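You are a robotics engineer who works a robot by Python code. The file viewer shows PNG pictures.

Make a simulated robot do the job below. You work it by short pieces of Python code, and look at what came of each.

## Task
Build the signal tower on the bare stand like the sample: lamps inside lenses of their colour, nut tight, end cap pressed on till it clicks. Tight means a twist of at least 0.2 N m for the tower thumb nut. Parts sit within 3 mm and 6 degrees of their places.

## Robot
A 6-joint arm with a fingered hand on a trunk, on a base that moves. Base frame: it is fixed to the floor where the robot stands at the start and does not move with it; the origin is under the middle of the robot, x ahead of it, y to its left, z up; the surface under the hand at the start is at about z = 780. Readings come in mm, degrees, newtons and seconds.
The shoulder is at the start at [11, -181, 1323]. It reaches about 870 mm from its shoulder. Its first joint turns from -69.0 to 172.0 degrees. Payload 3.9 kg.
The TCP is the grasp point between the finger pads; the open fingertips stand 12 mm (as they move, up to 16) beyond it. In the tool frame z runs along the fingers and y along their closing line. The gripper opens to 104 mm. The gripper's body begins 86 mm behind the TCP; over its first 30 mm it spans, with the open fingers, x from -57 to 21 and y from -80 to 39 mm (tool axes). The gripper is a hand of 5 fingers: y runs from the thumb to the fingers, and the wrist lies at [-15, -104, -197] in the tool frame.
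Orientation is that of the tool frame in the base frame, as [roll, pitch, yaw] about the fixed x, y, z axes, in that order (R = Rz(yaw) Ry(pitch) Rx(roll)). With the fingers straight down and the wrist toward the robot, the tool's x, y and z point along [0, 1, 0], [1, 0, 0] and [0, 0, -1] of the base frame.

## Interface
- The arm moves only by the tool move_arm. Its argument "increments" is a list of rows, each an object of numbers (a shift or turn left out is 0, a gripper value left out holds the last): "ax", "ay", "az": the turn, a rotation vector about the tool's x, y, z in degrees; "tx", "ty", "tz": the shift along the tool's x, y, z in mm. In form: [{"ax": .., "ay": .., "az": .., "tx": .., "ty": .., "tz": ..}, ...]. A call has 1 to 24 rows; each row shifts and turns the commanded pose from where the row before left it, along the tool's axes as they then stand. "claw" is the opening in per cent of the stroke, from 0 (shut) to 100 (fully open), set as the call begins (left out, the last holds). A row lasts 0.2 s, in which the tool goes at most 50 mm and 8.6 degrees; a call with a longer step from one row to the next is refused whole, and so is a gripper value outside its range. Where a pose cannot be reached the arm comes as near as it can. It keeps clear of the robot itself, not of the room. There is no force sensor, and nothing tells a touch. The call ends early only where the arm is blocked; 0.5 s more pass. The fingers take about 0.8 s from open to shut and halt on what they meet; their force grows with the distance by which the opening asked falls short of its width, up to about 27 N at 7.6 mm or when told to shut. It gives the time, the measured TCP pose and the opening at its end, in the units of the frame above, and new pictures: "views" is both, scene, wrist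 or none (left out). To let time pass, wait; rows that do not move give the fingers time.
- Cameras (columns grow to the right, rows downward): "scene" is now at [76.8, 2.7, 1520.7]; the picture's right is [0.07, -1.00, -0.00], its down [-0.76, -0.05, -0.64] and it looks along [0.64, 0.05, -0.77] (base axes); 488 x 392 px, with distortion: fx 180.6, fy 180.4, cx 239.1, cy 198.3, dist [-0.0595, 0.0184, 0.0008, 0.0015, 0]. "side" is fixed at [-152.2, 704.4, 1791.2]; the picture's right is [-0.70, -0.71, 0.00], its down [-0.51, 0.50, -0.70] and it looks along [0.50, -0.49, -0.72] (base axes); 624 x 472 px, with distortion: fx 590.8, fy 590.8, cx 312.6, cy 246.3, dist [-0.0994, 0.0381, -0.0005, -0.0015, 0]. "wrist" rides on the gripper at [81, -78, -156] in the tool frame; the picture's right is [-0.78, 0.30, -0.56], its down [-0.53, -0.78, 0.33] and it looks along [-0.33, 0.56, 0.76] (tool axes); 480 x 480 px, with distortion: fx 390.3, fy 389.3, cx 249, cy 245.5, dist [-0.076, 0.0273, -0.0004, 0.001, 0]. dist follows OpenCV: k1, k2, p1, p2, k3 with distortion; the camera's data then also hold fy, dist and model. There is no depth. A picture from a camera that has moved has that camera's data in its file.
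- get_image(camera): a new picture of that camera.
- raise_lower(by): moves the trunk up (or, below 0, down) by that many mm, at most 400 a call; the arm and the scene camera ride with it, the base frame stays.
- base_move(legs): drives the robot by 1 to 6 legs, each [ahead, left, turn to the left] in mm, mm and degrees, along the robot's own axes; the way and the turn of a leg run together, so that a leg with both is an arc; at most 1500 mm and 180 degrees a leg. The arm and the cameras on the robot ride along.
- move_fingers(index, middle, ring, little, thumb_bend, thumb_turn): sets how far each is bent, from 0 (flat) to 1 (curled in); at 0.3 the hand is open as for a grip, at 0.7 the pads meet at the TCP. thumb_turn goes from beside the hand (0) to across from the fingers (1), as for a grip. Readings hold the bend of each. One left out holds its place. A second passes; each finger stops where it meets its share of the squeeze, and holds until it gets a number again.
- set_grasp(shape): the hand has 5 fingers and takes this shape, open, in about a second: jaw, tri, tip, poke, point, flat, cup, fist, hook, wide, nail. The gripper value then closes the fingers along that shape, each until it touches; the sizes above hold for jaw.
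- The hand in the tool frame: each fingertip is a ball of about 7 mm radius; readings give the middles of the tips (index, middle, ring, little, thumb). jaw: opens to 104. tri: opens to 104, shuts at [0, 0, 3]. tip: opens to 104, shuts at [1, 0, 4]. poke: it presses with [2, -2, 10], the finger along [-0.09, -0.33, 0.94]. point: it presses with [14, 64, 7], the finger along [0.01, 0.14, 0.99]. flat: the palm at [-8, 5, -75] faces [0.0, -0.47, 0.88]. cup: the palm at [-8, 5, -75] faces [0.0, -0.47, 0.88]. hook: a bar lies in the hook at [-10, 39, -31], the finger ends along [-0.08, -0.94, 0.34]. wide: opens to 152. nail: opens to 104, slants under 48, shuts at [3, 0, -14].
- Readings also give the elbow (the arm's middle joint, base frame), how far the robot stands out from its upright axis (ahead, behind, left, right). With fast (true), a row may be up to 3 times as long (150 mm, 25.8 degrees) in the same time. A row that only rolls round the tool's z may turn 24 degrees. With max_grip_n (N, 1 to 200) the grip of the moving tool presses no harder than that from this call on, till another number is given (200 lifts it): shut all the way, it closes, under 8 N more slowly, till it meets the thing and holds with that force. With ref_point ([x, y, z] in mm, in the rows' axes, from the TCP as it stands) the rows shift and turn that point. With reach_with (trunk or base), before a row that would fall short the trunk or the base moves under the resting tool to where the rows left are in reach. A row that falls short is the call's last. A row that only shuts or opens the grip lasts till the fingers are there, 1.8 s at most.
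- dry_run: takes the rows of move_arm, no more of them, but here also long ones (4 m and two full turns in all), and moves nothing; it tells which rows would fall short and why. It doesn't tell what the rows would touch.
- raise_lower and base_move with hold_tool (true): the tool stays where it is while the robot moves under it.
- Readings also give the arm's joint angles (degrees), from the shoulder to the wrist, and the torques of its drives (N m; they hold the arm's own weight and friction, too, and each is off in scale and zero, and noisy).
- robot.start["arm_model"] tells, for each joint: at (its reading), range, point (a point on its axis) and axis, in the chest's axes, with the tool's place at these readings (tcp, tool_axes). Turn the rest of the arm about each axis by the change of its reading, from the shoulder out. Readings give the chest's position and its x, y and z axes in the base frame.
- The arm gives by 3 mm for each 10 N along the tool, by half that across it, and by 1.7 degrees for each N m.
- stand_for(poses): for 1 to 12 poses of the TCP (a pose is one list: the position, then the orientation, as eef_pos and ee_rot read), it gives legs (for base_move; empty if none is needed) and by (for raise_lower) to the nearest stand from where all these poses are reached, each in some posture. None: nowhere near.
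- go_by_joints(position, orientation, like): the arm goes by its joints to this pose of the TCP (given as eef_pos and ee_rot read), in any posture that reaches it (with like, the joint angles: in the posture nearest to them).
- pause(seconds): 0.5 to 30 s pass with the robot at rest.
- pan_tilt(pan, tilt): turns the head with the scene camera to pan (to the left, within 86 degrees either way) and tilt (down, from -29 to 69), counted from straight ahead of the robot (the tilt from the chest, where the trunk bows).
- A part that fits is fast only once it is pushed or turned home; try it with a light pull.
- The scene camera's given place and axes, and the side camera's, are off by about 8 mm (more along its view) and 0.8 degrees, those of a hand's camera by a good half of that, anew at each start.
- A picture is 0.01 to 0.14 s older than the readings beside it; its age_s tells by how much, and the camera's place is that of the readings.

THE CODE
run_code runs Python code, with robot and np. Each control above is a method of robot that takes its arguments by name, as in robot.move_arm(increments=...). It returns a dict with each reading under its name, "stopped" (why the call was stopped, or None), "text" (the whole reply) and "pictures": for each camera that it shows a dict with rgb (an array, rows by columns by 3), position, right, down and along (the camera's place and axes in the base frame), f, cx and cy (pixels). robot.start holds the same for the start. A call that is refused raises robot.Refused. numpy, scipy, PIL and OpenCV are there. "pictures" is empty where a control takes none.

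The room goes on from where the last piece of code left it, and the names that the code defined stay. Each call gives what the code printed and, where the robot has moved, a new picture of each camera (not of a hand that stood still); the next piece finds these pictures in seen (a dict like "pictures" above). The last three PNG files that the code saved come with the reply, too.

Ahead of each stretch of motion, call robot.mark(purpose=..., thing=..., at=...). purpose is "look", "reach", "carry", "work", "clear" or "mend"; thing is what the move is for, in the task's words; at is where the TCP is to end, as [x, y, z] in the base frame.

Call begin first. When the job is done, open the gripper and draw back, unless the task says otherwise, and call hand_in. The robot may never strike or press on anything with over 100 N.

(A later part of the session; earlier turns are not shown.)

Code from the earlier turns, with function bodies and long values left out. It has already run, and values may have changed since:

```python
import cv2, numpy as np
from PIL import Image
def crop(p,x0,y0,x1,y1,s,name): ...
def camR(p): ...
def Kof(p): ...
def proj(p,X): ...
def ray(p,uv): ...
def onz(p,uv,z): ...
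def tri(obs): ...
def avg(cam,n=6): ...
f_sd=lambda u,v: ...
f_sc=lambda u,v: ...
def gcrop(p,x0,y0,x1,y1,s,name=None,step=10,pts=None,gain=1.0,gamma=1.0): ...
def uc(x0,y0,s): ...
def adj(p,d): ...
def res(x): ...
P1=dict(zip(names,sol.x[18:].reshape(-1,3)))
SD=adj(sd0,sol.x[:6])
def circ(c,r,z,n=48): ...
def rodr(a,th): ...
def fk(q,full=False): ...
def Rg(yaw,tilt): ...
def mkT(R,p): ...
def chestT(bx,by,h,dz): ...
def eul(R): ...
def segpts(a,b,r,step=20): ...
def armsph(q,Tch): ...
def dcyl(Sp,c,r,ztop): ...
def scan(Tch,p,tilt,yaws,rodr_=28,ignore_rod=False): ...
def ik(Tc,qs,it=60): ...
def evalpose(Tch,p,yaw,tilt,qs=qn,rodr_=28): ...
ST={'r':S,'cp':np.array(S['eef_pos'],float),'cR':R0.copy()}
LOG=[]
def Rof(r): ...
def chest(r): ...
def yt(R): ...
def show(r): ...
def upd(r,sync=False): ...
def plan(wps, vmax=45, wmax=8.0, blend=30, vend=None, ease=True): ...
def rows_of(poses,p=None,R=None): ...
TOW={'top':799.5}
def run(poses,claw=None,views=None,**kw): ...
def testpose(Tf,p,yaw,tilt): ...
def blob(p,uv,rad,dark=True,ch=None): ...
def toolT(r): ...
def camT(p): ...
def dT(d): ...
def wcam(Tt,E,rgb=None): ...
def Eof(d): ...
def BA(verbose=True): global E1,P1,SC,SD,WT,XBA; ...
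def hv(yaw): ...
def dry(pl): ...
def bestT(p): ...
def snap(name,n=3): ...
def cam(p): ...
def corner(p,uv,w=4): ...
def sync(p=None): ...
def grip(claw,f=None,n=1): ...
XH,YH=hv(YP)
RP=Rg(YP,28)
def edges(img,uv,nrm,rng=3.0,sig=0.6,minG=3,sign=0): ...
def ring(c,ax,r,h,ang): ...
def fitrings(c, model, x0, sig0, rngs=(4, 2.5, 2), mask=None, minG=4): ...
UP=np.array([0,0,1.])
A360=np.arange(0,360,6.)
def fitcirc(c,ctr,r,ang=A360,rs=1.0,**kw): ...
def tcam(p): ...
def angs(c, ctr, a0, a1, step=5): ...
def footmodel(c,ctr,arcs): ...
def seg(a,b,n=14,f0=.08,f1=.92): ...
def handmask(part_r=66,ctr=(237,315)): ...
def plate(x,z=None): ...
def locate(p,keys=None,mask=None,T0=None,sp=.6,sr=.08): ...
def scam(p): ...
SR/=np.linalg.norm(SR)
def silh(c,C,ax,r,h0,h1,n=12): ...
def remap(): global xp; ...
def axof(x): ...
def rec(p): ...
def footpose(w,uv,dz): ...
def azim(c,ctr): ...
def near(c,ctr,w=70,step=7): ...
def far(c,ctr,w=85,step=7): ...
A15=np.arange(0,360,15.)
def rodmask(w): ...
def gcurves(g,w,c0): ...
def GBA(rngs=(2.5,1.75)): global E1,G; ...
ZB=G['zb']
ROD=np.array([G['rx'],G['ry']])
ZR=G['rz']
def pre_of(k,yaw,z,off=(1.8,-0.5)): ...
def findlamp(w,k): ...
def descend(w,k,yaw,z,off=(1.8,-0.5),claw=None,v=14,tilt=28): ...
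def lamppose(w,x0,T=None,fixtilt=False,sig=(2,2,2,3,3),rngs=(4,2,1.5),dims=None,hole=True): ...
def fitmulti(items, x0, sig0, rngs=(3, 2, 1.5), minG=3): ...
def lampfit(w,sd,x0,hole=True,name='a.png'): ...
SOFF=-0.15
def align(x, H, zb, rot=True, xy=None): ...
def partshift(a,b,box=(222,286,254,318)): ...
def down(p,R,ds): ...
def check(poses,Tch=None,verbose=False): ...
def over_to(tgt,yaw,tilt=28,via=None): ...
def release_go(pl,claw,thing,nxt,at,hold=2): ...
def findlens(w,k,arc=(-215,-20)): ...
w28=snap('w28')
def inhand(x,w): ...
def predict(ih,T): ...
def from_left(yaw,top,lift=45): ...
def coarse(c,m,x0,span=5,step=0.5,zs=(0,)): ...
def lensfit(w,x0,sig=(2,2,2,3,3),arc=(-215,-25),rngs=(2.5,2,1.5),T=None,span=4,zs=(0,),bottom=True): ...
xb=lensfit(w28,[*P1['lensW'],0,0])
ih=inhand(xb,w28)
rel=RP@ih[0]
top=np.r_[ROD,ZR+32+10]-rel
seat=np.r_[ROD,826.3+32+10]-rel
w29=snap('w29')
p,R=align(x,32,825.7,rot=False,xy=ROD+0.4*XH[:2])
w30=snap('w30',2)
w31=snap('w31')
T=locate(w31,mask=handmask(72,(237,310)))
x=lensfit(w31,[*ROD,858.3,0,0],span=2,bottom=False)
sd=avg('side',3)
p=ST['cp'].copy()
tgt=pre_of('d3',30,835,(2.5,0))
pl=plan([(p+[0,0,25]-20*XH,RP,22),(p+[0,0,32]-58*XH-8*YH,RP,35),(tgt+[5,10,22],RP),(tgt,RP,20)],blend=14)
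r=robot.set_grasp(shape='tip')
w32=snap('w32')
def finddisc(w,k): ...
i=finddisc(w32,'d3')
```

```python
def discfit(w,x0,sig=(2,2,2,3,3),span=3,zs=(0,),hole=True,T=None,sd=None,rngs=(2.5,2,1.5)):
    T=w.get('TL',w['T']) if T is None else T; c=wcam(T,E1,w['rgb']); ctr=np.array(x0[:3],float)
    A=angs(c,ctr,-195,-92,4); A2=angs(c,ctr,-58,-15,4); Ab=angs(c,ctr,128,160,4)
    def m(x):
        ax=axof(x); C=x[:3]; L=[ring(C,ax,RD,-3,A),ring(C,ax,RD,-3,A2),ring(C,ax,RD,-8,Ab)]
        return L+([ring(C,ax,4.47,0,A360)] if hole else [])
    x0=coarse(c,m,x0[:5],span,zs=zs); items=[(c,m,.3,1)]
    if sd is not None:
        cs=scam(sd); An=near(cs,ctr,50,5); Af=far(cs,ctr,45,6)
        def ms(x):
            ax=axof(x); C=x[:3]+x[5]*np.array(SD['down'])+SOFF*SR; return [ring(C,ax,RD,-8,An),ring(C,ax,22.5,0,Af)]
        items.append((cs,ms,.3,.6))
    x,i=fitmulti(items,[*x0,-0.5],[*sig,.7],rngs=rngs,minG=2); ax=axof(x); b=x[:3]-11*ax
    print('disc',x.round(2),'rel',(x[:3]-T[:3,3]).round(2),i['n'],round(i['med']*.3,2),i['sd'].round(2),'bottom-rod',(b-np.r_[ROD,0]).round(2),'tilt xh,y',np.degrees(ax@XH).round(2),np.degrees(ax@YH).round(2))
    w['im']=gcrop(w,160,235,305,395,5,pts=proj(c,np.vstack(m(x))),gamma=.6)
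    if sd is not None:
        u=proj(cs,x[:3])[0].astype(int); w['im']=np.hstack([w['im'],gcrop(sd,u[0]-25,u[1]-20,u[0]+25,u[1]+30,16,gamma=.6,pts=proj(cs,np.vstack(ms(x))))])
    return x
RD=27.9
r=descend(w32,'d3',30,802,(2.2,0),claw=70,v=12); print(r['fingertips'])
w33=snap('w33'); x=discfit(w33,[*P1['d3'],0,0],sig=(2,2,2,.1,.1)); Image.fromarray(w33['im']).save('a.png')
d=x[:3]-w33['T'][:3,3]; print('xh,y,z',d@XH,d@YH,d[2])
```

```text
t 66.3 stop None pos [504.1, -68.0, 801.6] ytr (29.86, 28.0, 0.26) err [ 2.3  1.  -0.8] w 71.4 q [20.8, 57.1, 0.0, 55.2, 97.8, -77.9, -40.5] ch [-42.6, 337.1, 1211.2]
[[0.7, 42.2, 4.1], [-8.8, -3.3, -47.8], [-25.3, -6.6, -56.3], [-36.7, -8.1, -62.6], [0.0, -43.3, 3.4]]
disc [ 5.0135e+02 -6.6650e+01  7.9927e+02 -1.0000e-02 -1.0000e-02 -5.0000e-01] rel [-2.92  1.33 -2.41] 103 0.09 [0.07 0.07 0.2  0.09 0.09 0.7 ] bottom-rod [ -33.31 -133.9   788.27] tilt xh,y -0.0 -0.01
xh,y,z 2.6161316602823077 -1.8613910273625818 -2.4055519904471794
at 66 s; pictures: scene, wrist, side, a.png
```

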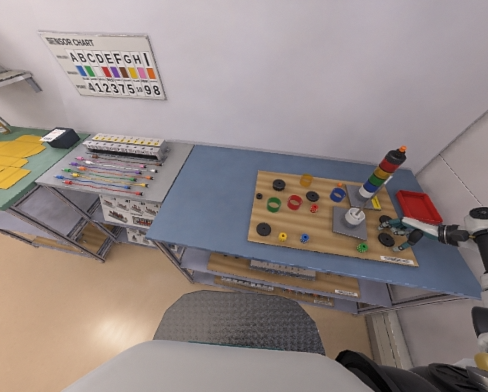

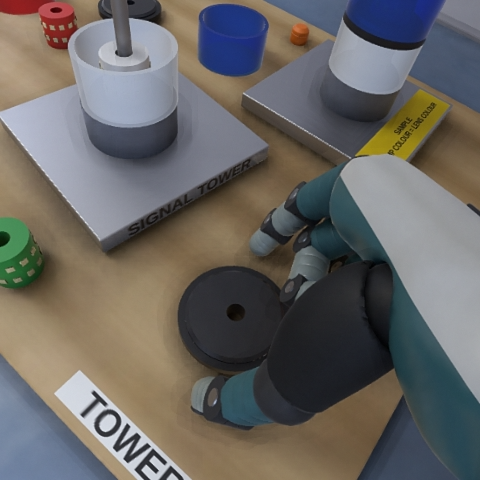

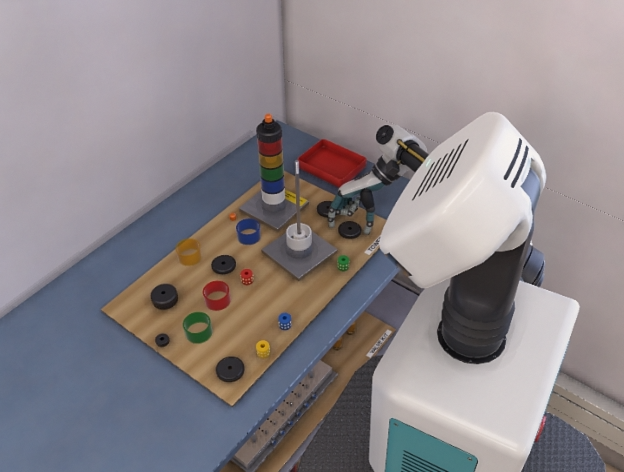

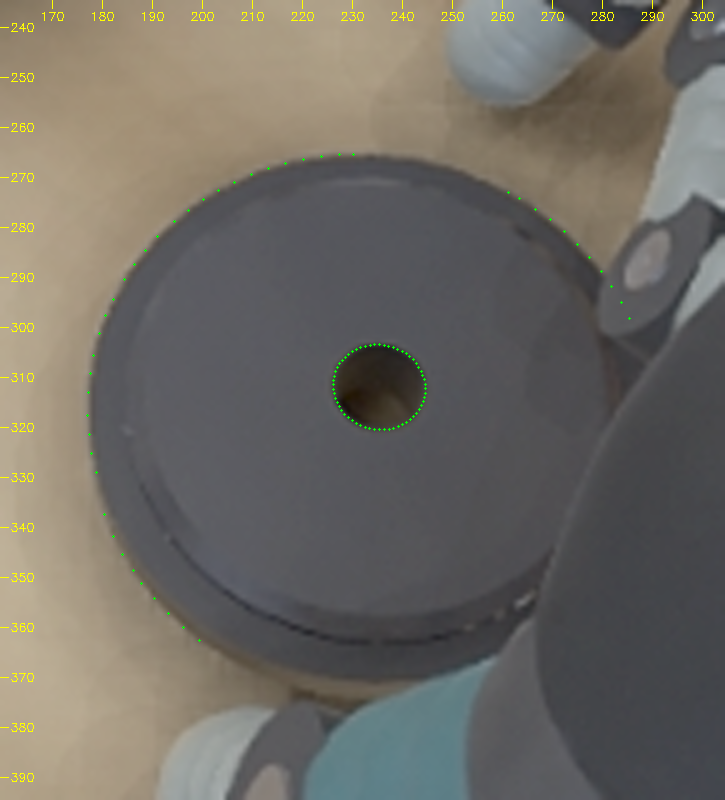

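```python
p=ST['cp']+0.5*XH-1.7*YH+[0,0,-2.8]; run([(0.5*(p+ST['cp']),RP),(p,RP)])
r=grip(0,5); w34=snap('w34',2); xa=discfit(w34,[*x[:3],0,0])
robot.mark(purpose='carry',thing='black divider disc onto the white lens',at=[float(ROD[0]),float(ROD[1]),866])
r=run(plan([(p+[0,0,30],RP)],vmax=15)); print(r['fingertips'])
w35=snap('w35'); ih=inhand(xa,w34); xb=discfit(w35,predict(ih,w35['T']),sig=(2,2,2,6,6))
Image.fromarray(np.hstack([w34['im'],w35['im']])).save('a.png')
sd=avg('side',3); gcrop(sd,310,180,390,250,12,'b.png',gamma=.7)
```

```text
t 67.3 stop None pos [502.4, -68.7, 801.3] ytr (29.85, 27.9, 0.09) err [2.3 0.7 1.7] w 74.3 q [20.3, 57.2, 0.0, 55.2, 98.0, -77.7, -40.7] ch [-42.7, 337.4, 1211.2]
t 68.2 stop None pos [502.1, -68.6, 801.2] ytr (29.8, 28.1, -0.0) err [2.  0.8 1.6] w 61.1 q [20.5, 57.1, 0.0, 55.1, 97.8, -77.9, -40.7] ch [-43.1, 337.4, 1211.2]
[0.48, 0.93, 0.95, 0.96, 0.45, 1.0] [[-0.3, 35.6, 4.0], [-9.0, -2.1, -46.9], [-25.3, -6.6, -56.3], [-36.7, -8.1, -62.6], [0.9, -40.5, 2.4]]
disc [ 5.0097e+02 -6.6130e+01  7.9928e+02 -1.5000e-01 -4.0000e-02 -5.0000e-01] rel [-0.65  2.41 -1.33] 103 0.07 [0.08 0.08 0.25 0.23 0.25 0.7 ] bottom-rod [ -33.66 -133.38  788.28] tilt xh,y 0.04 -0.15
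t 69.4 stop None pos [502.6, -71.4, 828.9] ytr (29.8, 28.1, -0.0) err [ 2.5 -2.  -0.7] w 43.0 q [17.3, 61.3, 0.0, 60.8, 101.9, -77.0, -36.7] ch [-42.7, 337.0, 1211.2]
[[-0.2, 19.3, 4.2], [-9.0, -2.1, -46.9], [-25.3, -6.6, -56.3], [-36.7, -8.1, -62.6], [-0.1, -40.2, 3.0]]
disc [ 5.0186e+02 -6.5470e+01  8.2657e+02 -1.9900e+00  2.2100e+00 -5.0000e-01] rel [-0.25  6.09 -2.99] 41 0.29 [0.35 0.28 0.9  0.67 1.21 0.7 ] bottom-rod [ -32.42 -133.15  815.58] tilt xh,y 2.9 -0.61
at 71 s; pictures: scene, wrist, side, a.png, b.png
```

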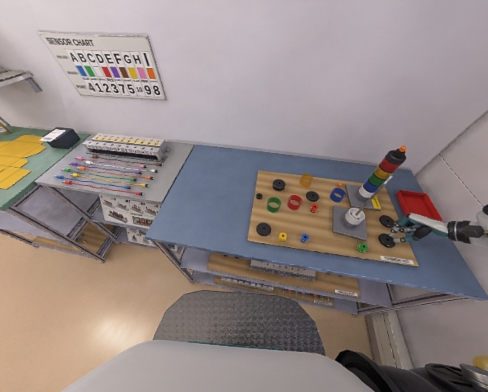

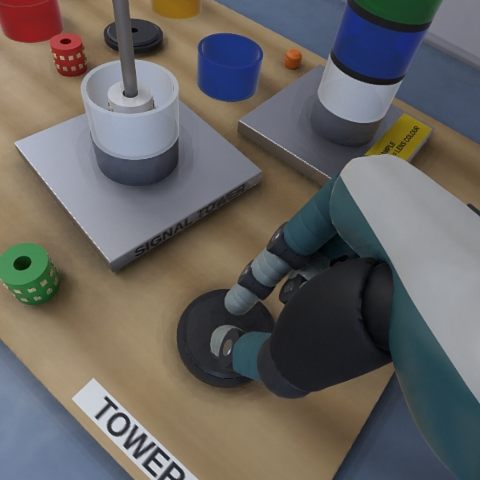

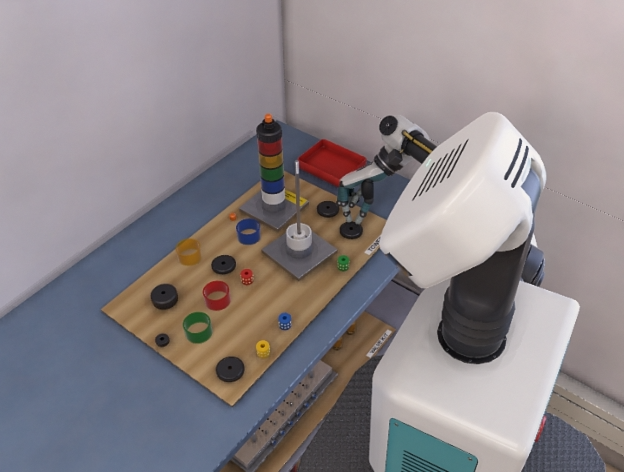

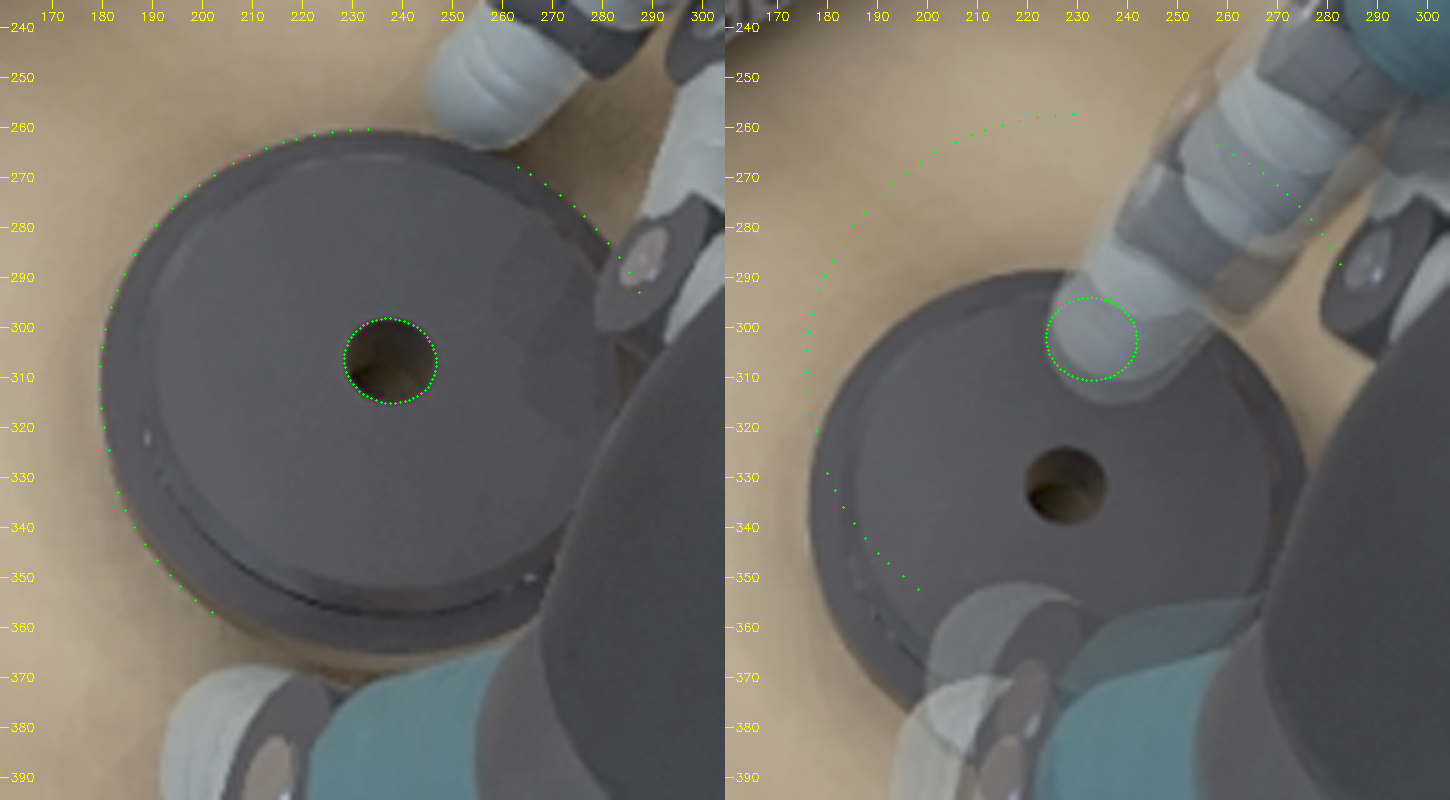

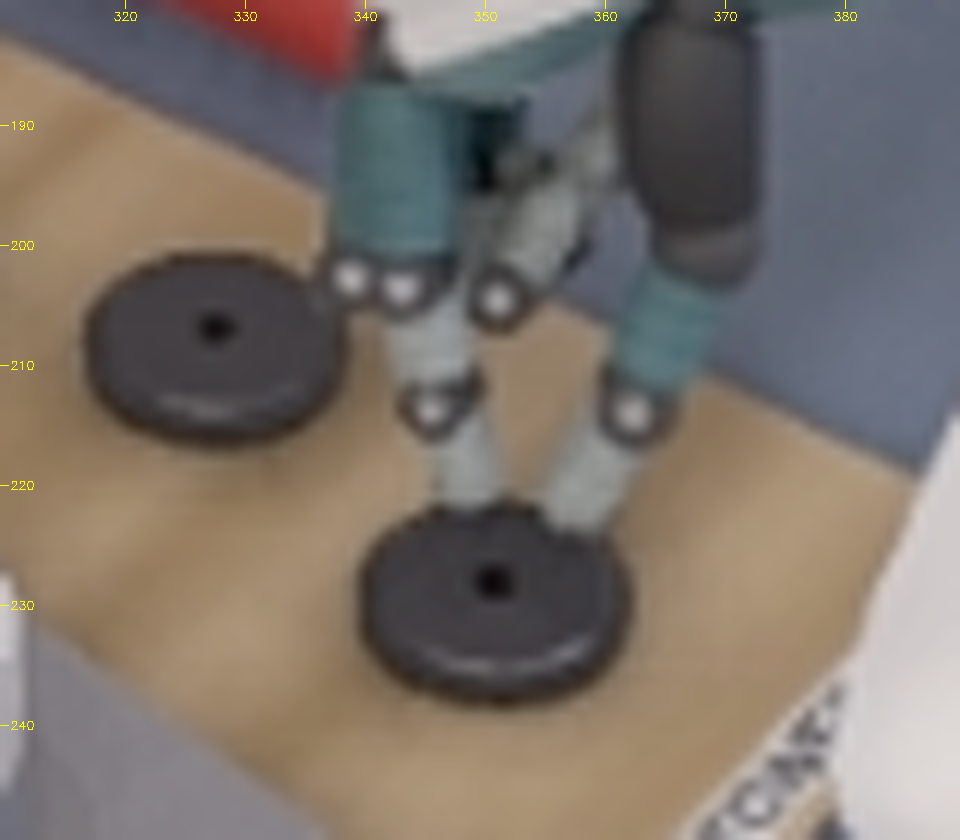

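```python
robot.mark(purpose='mend',thing='black divider disc, pinch again',at=[float(v) for v in pre_of('d3',30,802,(2.1,0))])
P1['d3'][:2]=xa[:2]
p=p+[0,0,3.0]-0.4*XH+0.6*YH
r=run([(ST['cp'].copy(),RP),(ST['cp']-[0,0,2],RP)]+[(p+[0,0,d],RP) for d in (18,10,4,1,0)],claw=68); print(r['fingertips'])
w36=snap('w36'); x=discfit(w36,[*P1['d3'],0,0],sig=(2,2,2,.1,.1)); d=x[:3]-w36['T'][:3,3]; print('xh,y,z',d@XH,d@YH,d[2])
sd=avg('side',3); gcrop(sd,320,195,380,245,16,'b.png',gamma=.7); gcrop(w36,170,230,310,440,5,'a.png',gamma=.7)
```

```text
t 73.8 stop None pos [501.6, -70.3, 803.8] ytr (29.8, 28.1, -0.0) err [ 0.8 -0.8  1.2] w 71.7 q [19.8, 57.8, 0.0, 56.1, 98.7, -77.7, -40.1] ch [-42.7, 337.1, 1211.2]
[[1.2, 41.9, 4.3], [-9.0, -2.1, -46.9], [-25.6, -6.8, -55.4], [-36.4, -9.1, -62.2], [-0.1, -44.0, 3.0]]
disc [ 4.9868e+02 -6.8570e+01  7.9910e+02  1.0000e-02  1.0000e-02 -5.0000e-01] rel [-3.48  1.32 -5.12] 104 0.07 [0.07 0.06 0.19 0.09 0.09 0.7 ] bottom-rod [ -35.98 -135.83  788.1 ] tilt xh,y 0.0 0.02
xh,y,z 2.8859017740880013 -2.348635544268878 -5.118518296711272
at 74 s; pictures: scene, wrist, side, b.png, a.png
```

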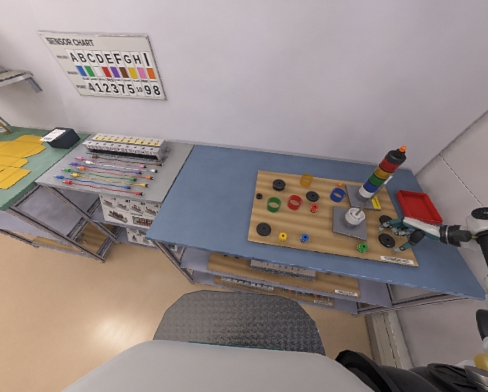

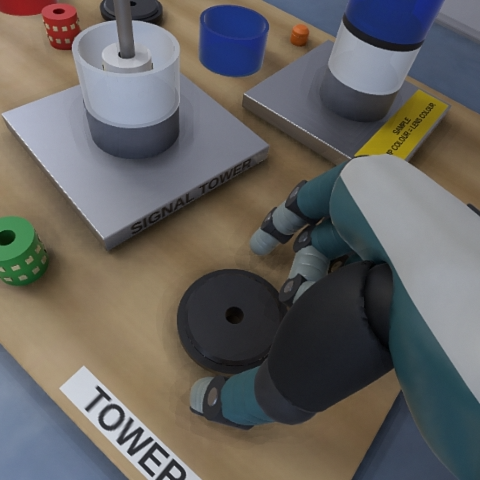

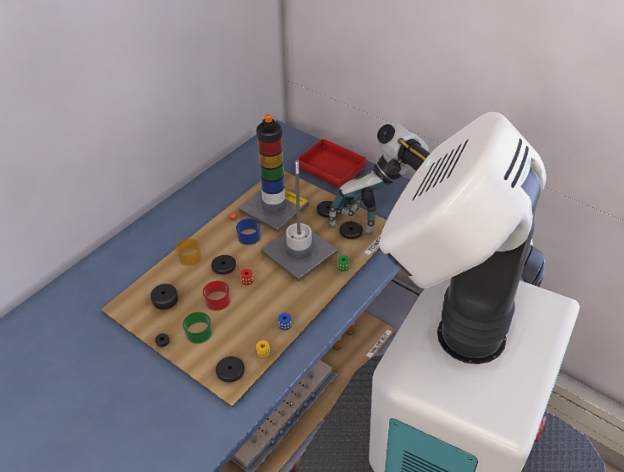

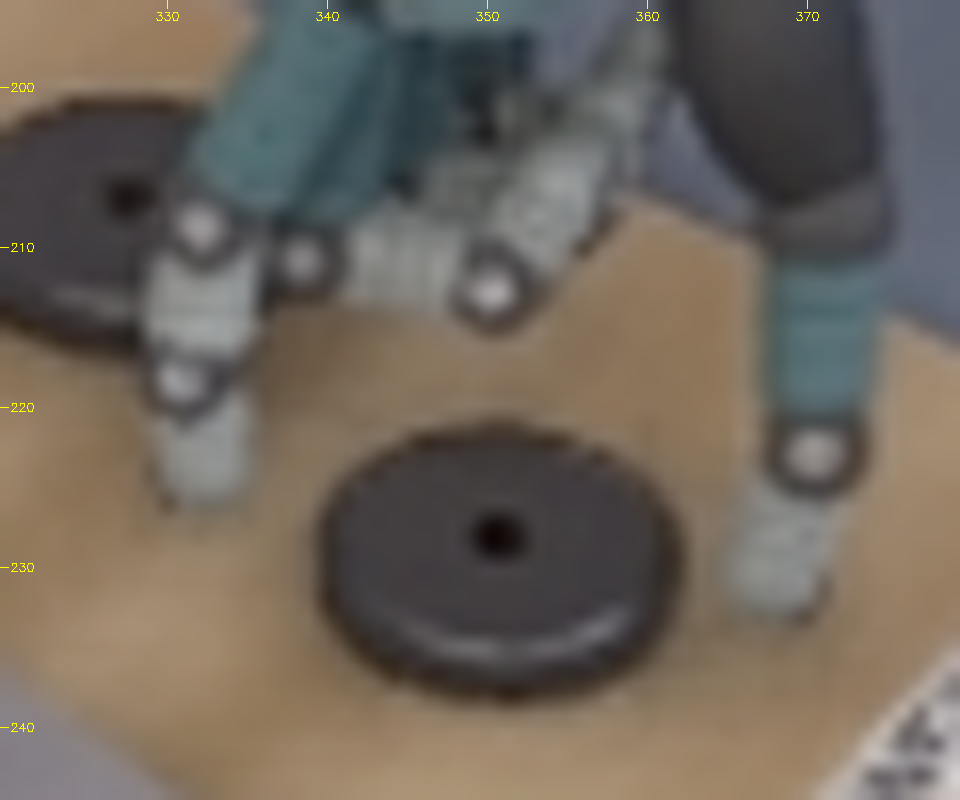

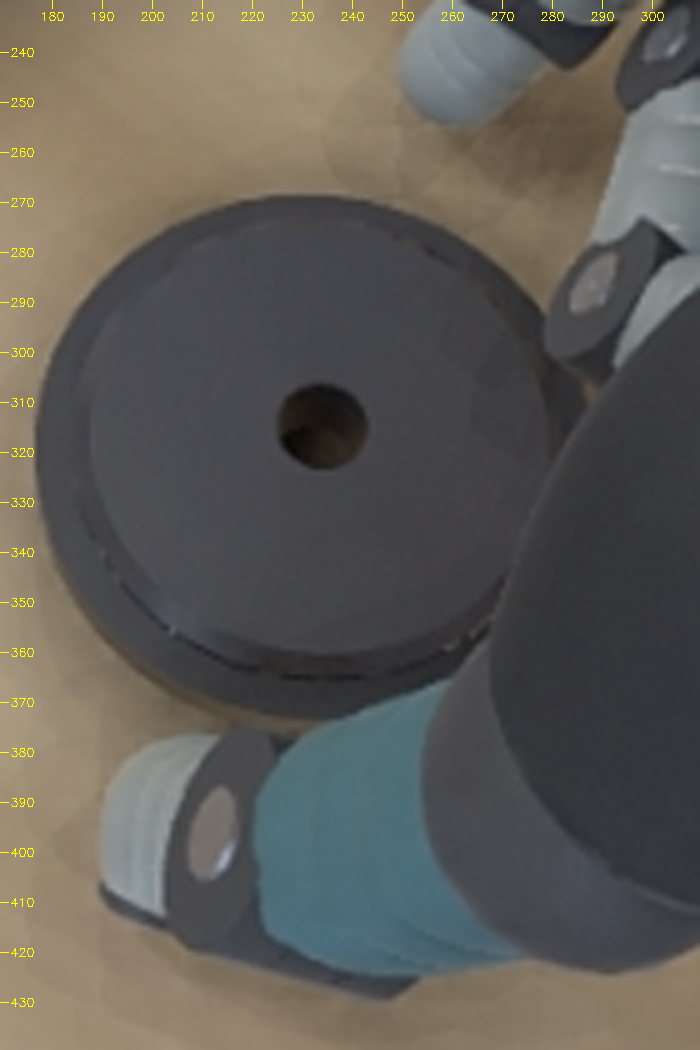

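```python
p=ST['cp']+0.7*XH-2.3*YH+[0,0,-2.4]; r=run([(0.5*(p+ST['cp']),RP),(p,RP)]); print(r['fingertips'])
r=grip(0,7); w37=snap('w37',2); xa=discfit(w37,[*x[:3],0,0]); d=xa[:3]-w37['T'][:3,3]; print('xh,y,z',d@XH,d@YH,d[2])
sd=avg('side',3); gcrop(sd,320,195,380,245,16,'b.png',gamma=.7); gcrop(w37,170,230,310,440,5,'a.png',gamma=.7)
```

```text
t 74.7 stop None pos [498.9, -69.9, 799.8] ytr (29.8, 28.1, -0.0) err [ 0.4  0.1 -0.4] w 71.7 q [19.2, 57.8, 0.0, 56.1, 98.9, -77.3, -40.4] ch [-42.7, 337.1, 1211.2]
[[1.2, 41.9, 4.3], [-9.0, -2.1, -46.9], [-25.6, -6.8, -55.4], [-36.4, -9.1, -62.2], [0.4, -42.9, 2.5]]
t 76.4 stop None pos [499.3, -70.5, 800.7] ytr (29.8, 28.1, -0.0) err [ 0.8 -0.5  0.5] w 48.3 q [19.3, 57.8, 0.0, 56.1, 99.0, -77.4, -40.4] ch [-43.0, 337.4, 1211.2]
[0.53, 0.96, 0.98, 0.99, 0.48, 1.0] [[0.2, 28.3, 3.9], [-9.0, -2.2, -52.1], [-25.1, -6.6, -59.6], [-36.2, -7.9, -66.1], [-0.2, -36.6, 2.9]]
disc [ 4.9578e+02 -7.0710e+01  7.9902e+02 -2.6000e-01  3.0000e-02 -5.0000e-01] rel [-3.64 -0.43 -2.42] 103 0.07 [0.08 0.07 0.24 0.24 0.26 0.7 ] bottom-rod [ -38.83 -137.98  788.02] tilt xh,y 0.16 -0.21
xh,y,z 1.449973702150295 -3.3680728282196744 -2.42124499769227
at 76 s; pictures: scene, wrist, side, b.png, a.png
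```

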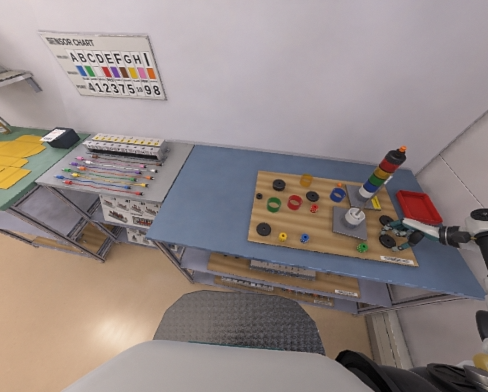

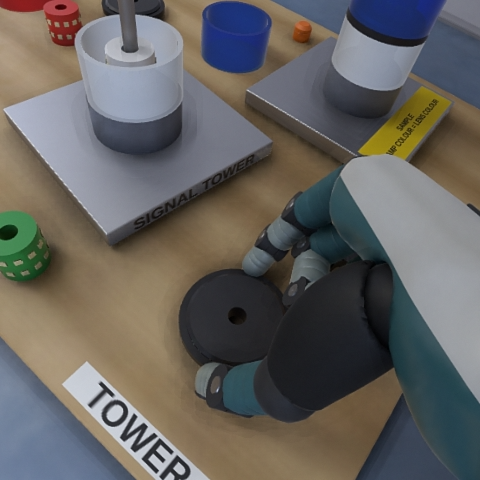

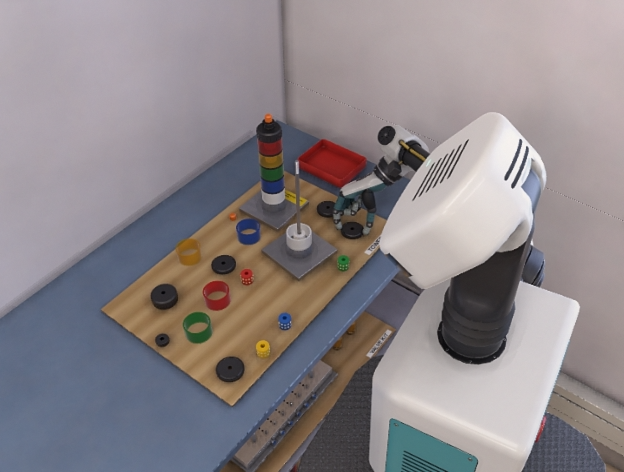

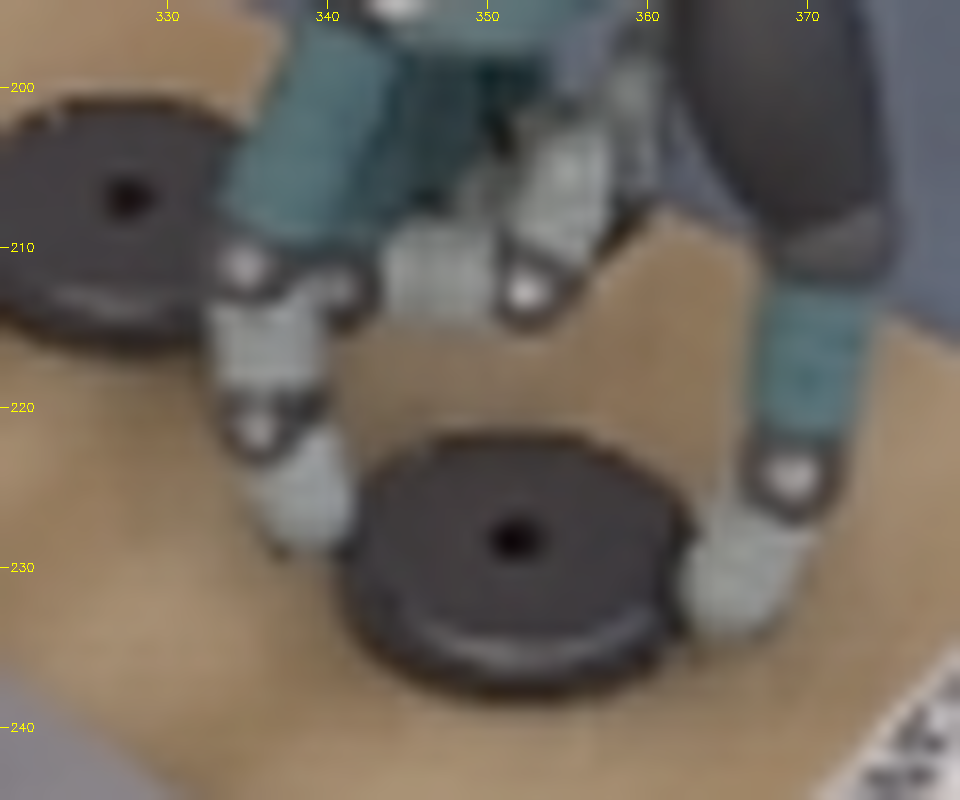

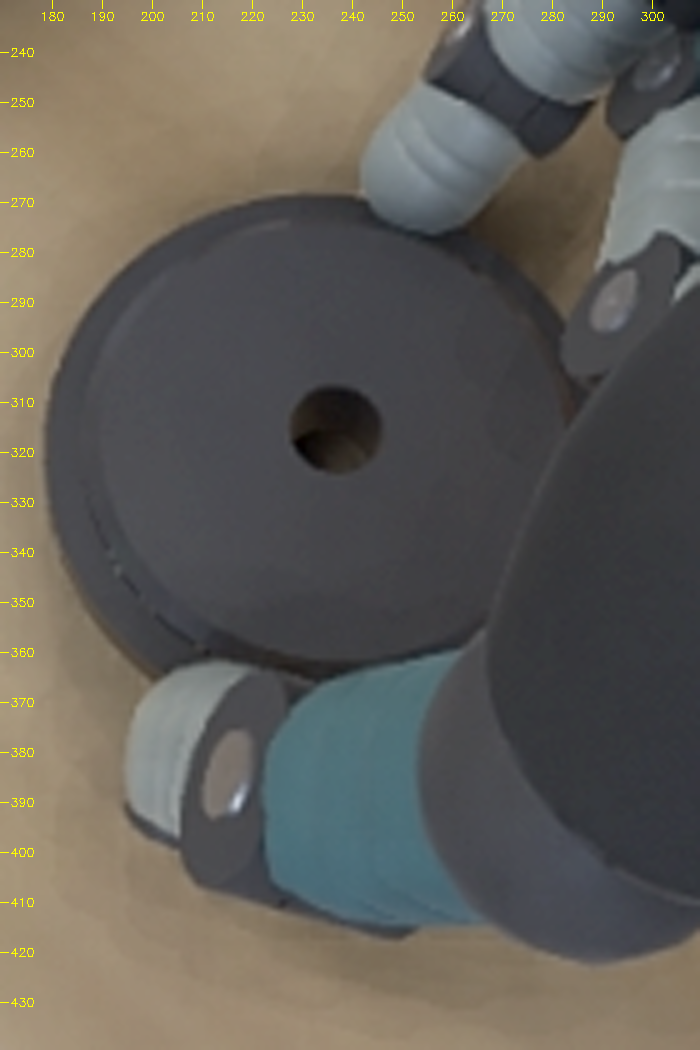

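```python
robot.mark(purpose='carry',thing='black divider disc onto the white lens',at=[float(ROD[0]),float(ROD[1]),868])
p=ST['cp'].copy(); r=run([(p+[0,0,d],RP) for d in (3,8,13,15)]); print(r['fingertips'])
w38=snap('w38',2); ih=inhand(xa,w37); xb=discfit(w38,predict(ih,w38['T']),sig=(2,2,2,6,6),zs=(0,-2))
Image.fromarray(np.hstack([w37['im'],w38['im']])).save('a.png')
sd=avg('side',3); gcrop(sd,320,190,380,245,16,'b.png',gamma=.7)
```

```text
t 77.8 stop None pos [499.4, -72.4, 815.1] ytr (29.8, 28.1, -0.0) err [ 0.9 -2.4 -0.1] w 26.3 q [17.8, 59.8, 0.0, 58.8, 100.9, -77.0, -38.5] ch [-42.7, 337.1, 1211.2]
[[0.4, 14.7, 2.8], [-8.5, -4.3, -51.1], [-25.1, -6.6, -59.6], [-36.2, -7.9, -66.1], [-0.3, -21.2, 2.1]]
disc [ 4.9087e+02 -7.5990e+01  8.1394e+02  5.5000e-01  4.5100e+00 -5.0000e-01] rel [-8.24 -3.85 -1.96] 55 0.23 [0.13 0.11 0.44 0.45 0.53 0.7 ] bottom-rod [ -43.89 -144.11  802.97] tilt xh,y 3.62 2.73
at 79 s; pictures: scene, wrist, side, a.png, b.png
```

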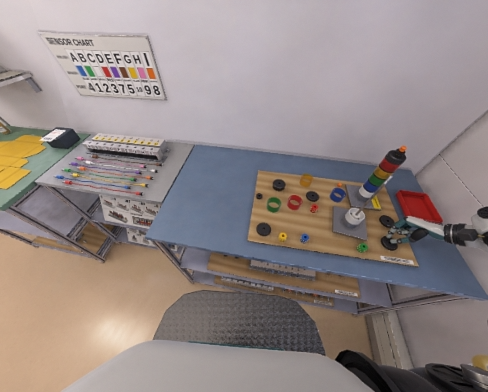

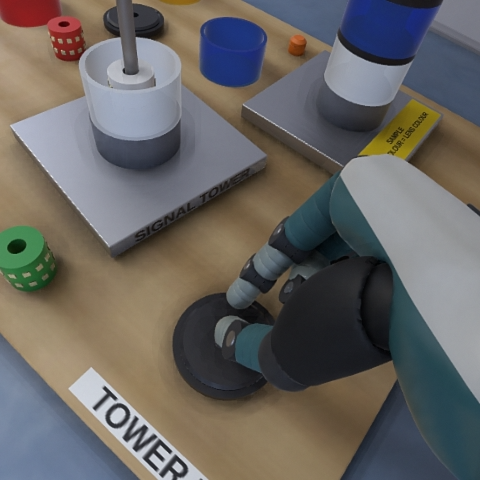

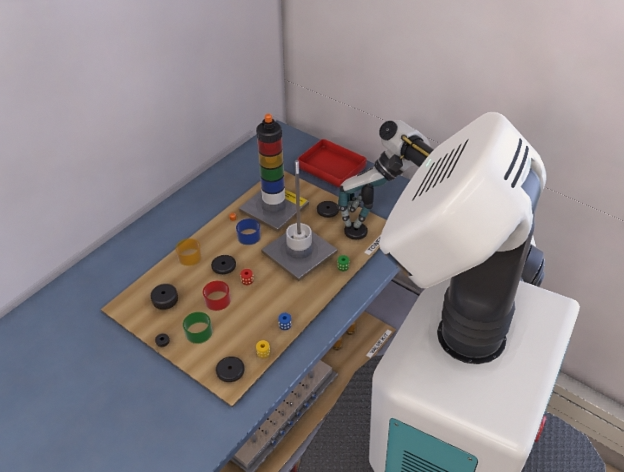

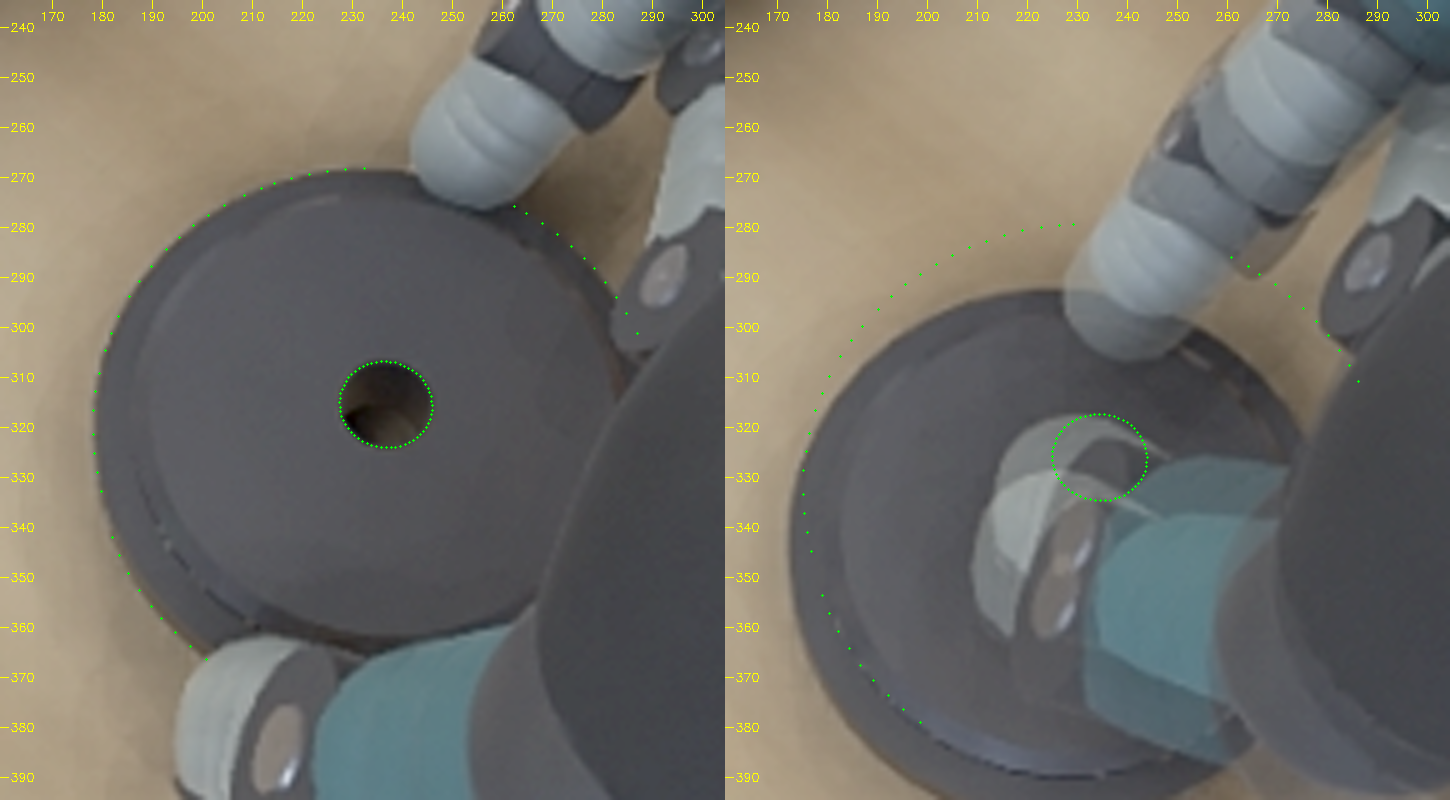

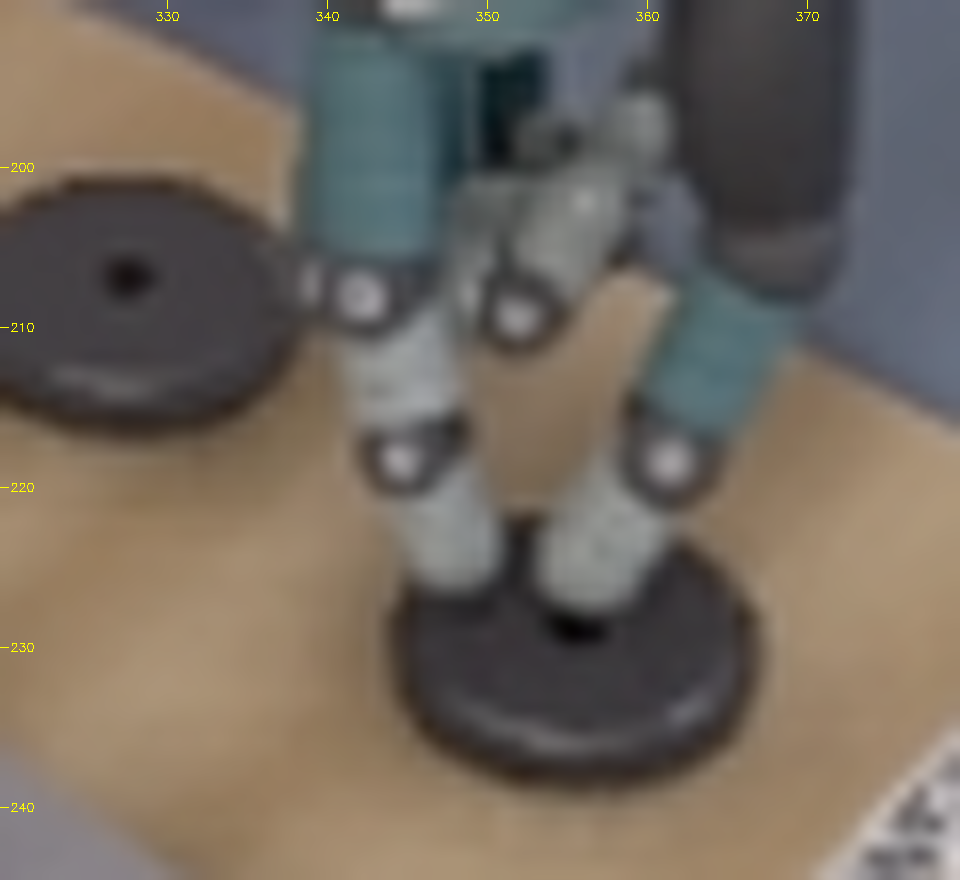

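```python
w=snap('w39'); c=cam(w); ctr=np.array([489,-77,ZB+11]); A=angs(c,ctr,-235,-95,4)
m=lambda x:[ring(np.r_[x[:2],ctr[2]],UP,27.9,-3,A)]
x0=coarse(c,m,ctr,8); x,i=fitrings(c,m,x0[:2],[5,5],rngs=(2.5,1.5),minG=2); print(x,i['n'],i['med']); P1['d3'][:2]=x
R0_=Rg(30,0); tgt=pre_of('d3',30,806,(0.3,0))
pl=plan([(tgt+[0,0,12],Rg(30,8)),(tgt,R0_)],vmax=12,wmax=7,blend=6); check(pl,verbose=True); dry(pl)
robot.mark(purpose='mend',thing='black divider disc, pinch again with the fingers straight down',at=[float(v) for v in tgt-[0,0,5]])
r=run([(ST['cp'].copy(),ST['cR'])]+pl,claw=69); print(r['fingertips'])
w40=snap('w40'); c=cam(w40)
gcrop(w40,160,230,310,440,5,'a.png',gamma=.7,pts=proj(c,np.vstack([ring(P1['d3'],UP,27.9,-3,A15),ring(P1['d3'],UP,4.5,0,A15)])))
sd=avg('side',3); gcrop(sd,320,195,390,250,14,'b.png',gamma=.7)
```

```text
[488.56261309 -75.95182117] 30 0.07252200445846854
[497. -71. 816.] (30.0, 25.37, -0.0) [ 14.  61.   0.  63. 102. -73. -38.] [  0.  42.  94.  70. 112. 925.]
[495. -73. 816.] (30.0, 19.92, 0.0) [  5.  66.   0.  72. 104. -64. -36.] [  0.  51.  95.  71. 116. 936.]
[492. -74. 817.] (30.0, 14.0, -0.0) [ -4.  71.   0.  80. 105. -54. -34.] [  0.  59.  97.  73. 120. 946.]
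[489. -76. 818.] (30.0, 8.08, 0.0) [-14.  78.   0.  87. 106. -41. -32.] [  0.  52.  98.  74. 123. 954.]
[489. -76. 810.] (30.0, 2.63, 0.0) [-21.  82.   0.  92. 101. -31. -26.] [  0.  45.  95.  71. 124. 953.]
[489. -76. 806.] (30.0, -0.0, -0.0) [-25.  83.   0.  94.  96. -27. -22.] [  0.  41.  94.  70. 124. 952.]
rows 6 ikerr 0.0 margin/rod/tower/sample/armz [ 41.  94.  70. 112. 925.] q2 60.0 83.0 dqmax 12.0 qend [-25.  83.   0.  94.  96. -27. -22.]
t 81.8 stop None pos [490.2, -77.4, 806.5] ytr (30.0, 0.1, 0.2) err [ 1.5 -1.2  0.5] w 69.8 q [-26.8, 85.6, 0.0, 94.1, 98.4, -24.6, -22.4] ch [-43.1, 337.1, 1211.2]
[[0.5, 43.3, 4.2], [-9.1, -3.8, -46.8], [-25.2, -7.9, -54.9], [-35.6, -8.3, -61.6], [-0.2, -43.7, 3.0]]
at 82 s; pictures: scene, wrist, side, a.png, b.png
```

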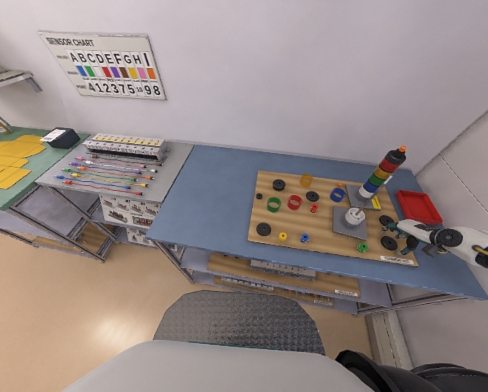

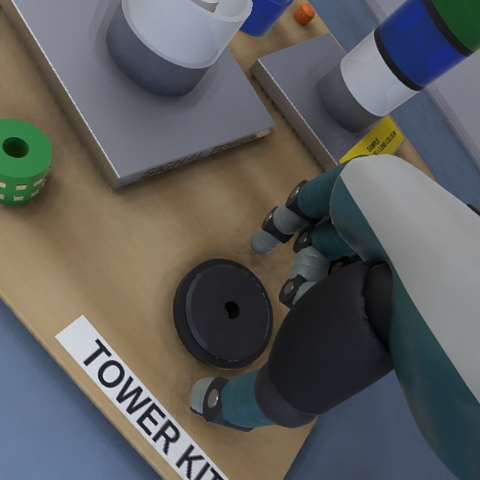

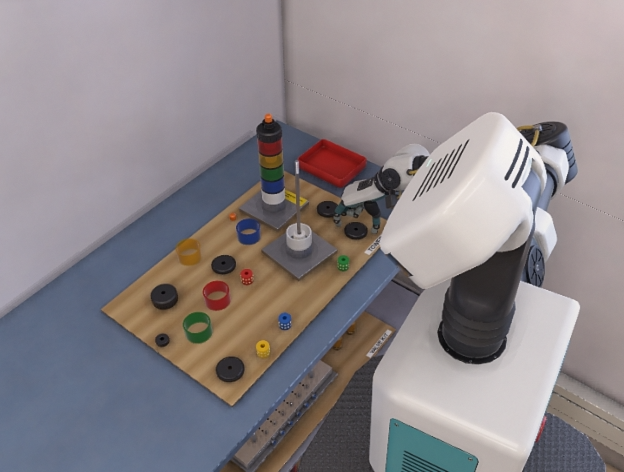

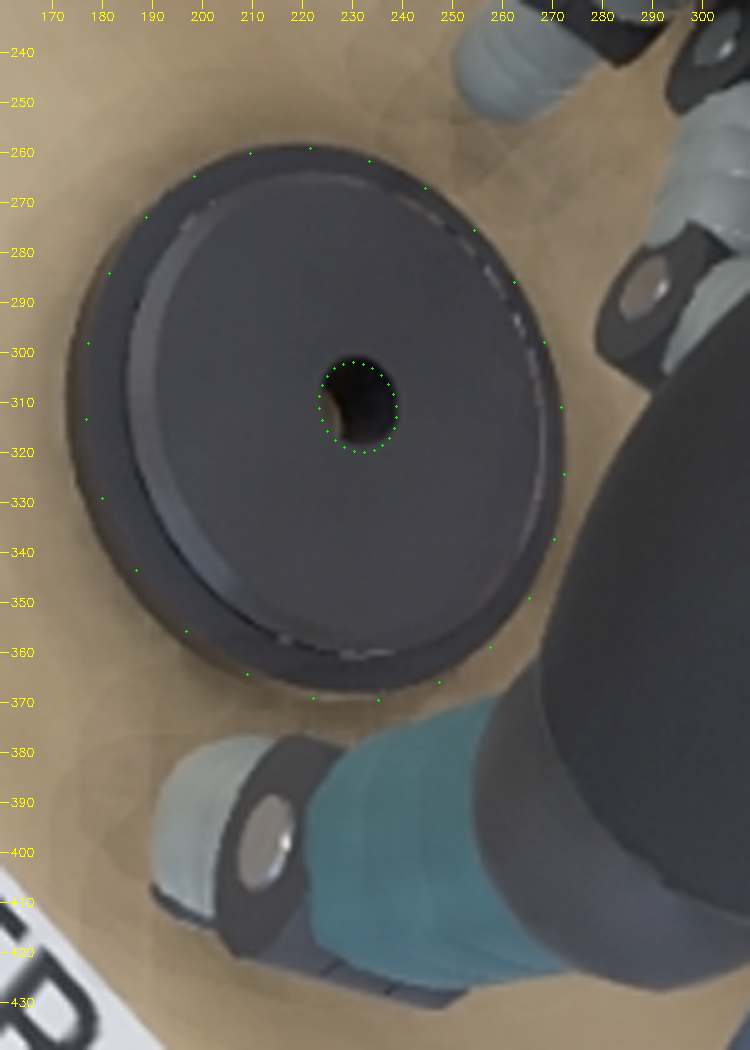

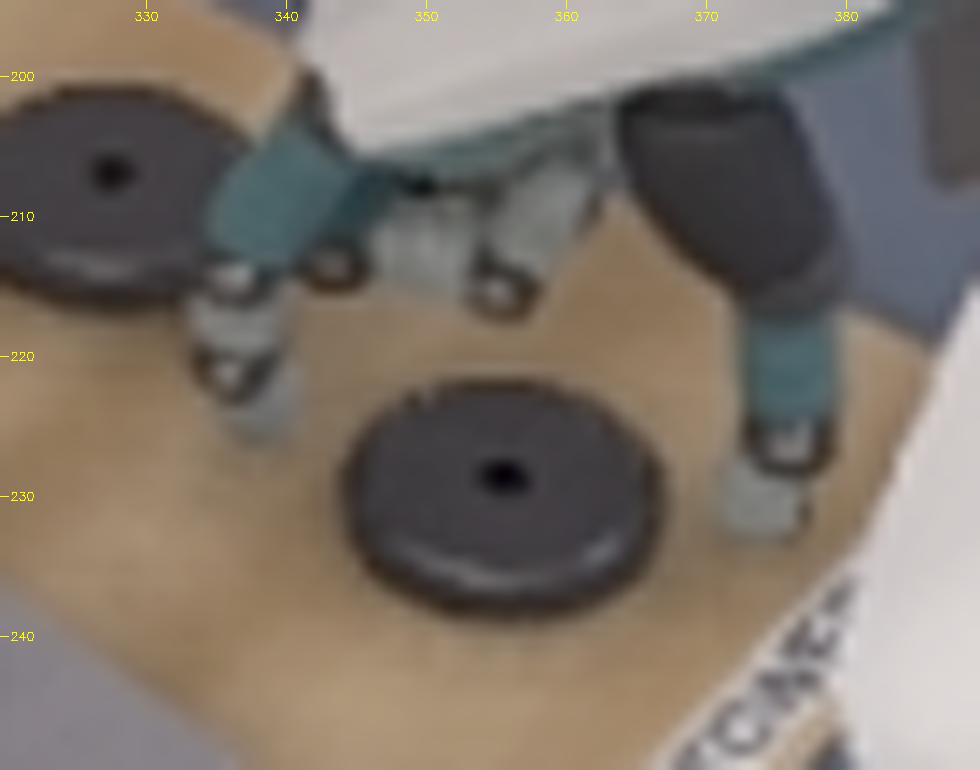

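```python
def discfit0(w,x0,sig=(2,2,2,.1,.1),span=3,T=None,full=True):
    T=w.get('TL',w['T']) if T is None else T; c=wcam(T,E1,w['rgb']); ctr=np.array(x0[:3],float)
    A=angs(c,ctr,-112,-84,4); A2=angs(c,ctr,-45,25,4); Ab=angs(c,ctr,135,215,4)
    def m(x):
        ax=axof(x); C=x[:3]; return [ring(C,ax,RD,-3,A),ring(C,ax,RD,-3,A2),ring(C,ax,RD,-8,Ab),ring(C,ax,4.47,0,A360)]
    x0=coarse(c,m,x0[:5],span); x,i=fitrings(c,m,x0,sig,rngs=(2.5,2,1.5),minG=2); d=x[:3]-T[:3,3]; xh,yh=hv(yt(T[:3,:3])[0])
    print('disc',x.round(2),'xh,y,z',np.round([d@xh,d@yh,d[2]],2),i['n'],round(i['med'],2),i['sd'].round(2)); w['im']=gcrop(w,160,235,305,395,5,pts=i['fit'],gamma=.6); return x
x=discfit0(w40,[*P1['d3'],0,0]); d=x[:3]-w40['T'][:3,3]
p=ST['cp']+(d@XH-0.2)*XH+(d@YH)*YH+[0,0,d[2]+1.0]
r=run([(p+[0,0,3],R0_),(p+[0,0,1],R0_),(p,R0_)]); print(r['fingertips'],r['joint torques'],LOG[-2]['joint torques'])
w41=snap('w41'); x=discfit0(w41,x); Image.fromarray(np.hstack([w40['im'],w41['im']])).save('a.png')
```

```text
disc [ 4.8933e+02 -7.5540e+01  7.9900e+02  0.0000e+00  1.0000e-02] xh,y,z [ 1.53  0.27 -7.68] 104 0.09 [0.12 0.03 0.18 0.09 0.09]
t 82.8 stop None pos [488.4, -75.4, 800.7] ytr (30.0, 0.2, 0.2) err [ 0.1 -0.5  1.4] w 69.8 q [-23.5, 81.3, 0.0, 94.0, 93.1, -28.1, -21.0] ch [-43.1, 337.1, 1211.2]
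[[0.5, 43.3, 4.2], [-9.1, -3.8, -46.8], [-25.2, -7.9, -54.9], [-35.6, -8.3, -61.6], [-0.2, -43.7, 3.0]] [5.29, 15.95, 0.02, 0.16, -0.52, 0.76, -0.08] [6.66, 14.94, -0.32, -0.64, -0.53, 0.61, -0.04]
disc [ 4.8885e+02 -7.5840e+01  7.9931e+02  2.0000e-02  1.0000e-02] xh,y,z [-0.68 -0.18 -1.66] 104 0.07 [0.12 0.03 0.18 0.09 0.09]
at 83 s; pictures: scene, wrist, side, a.png
```

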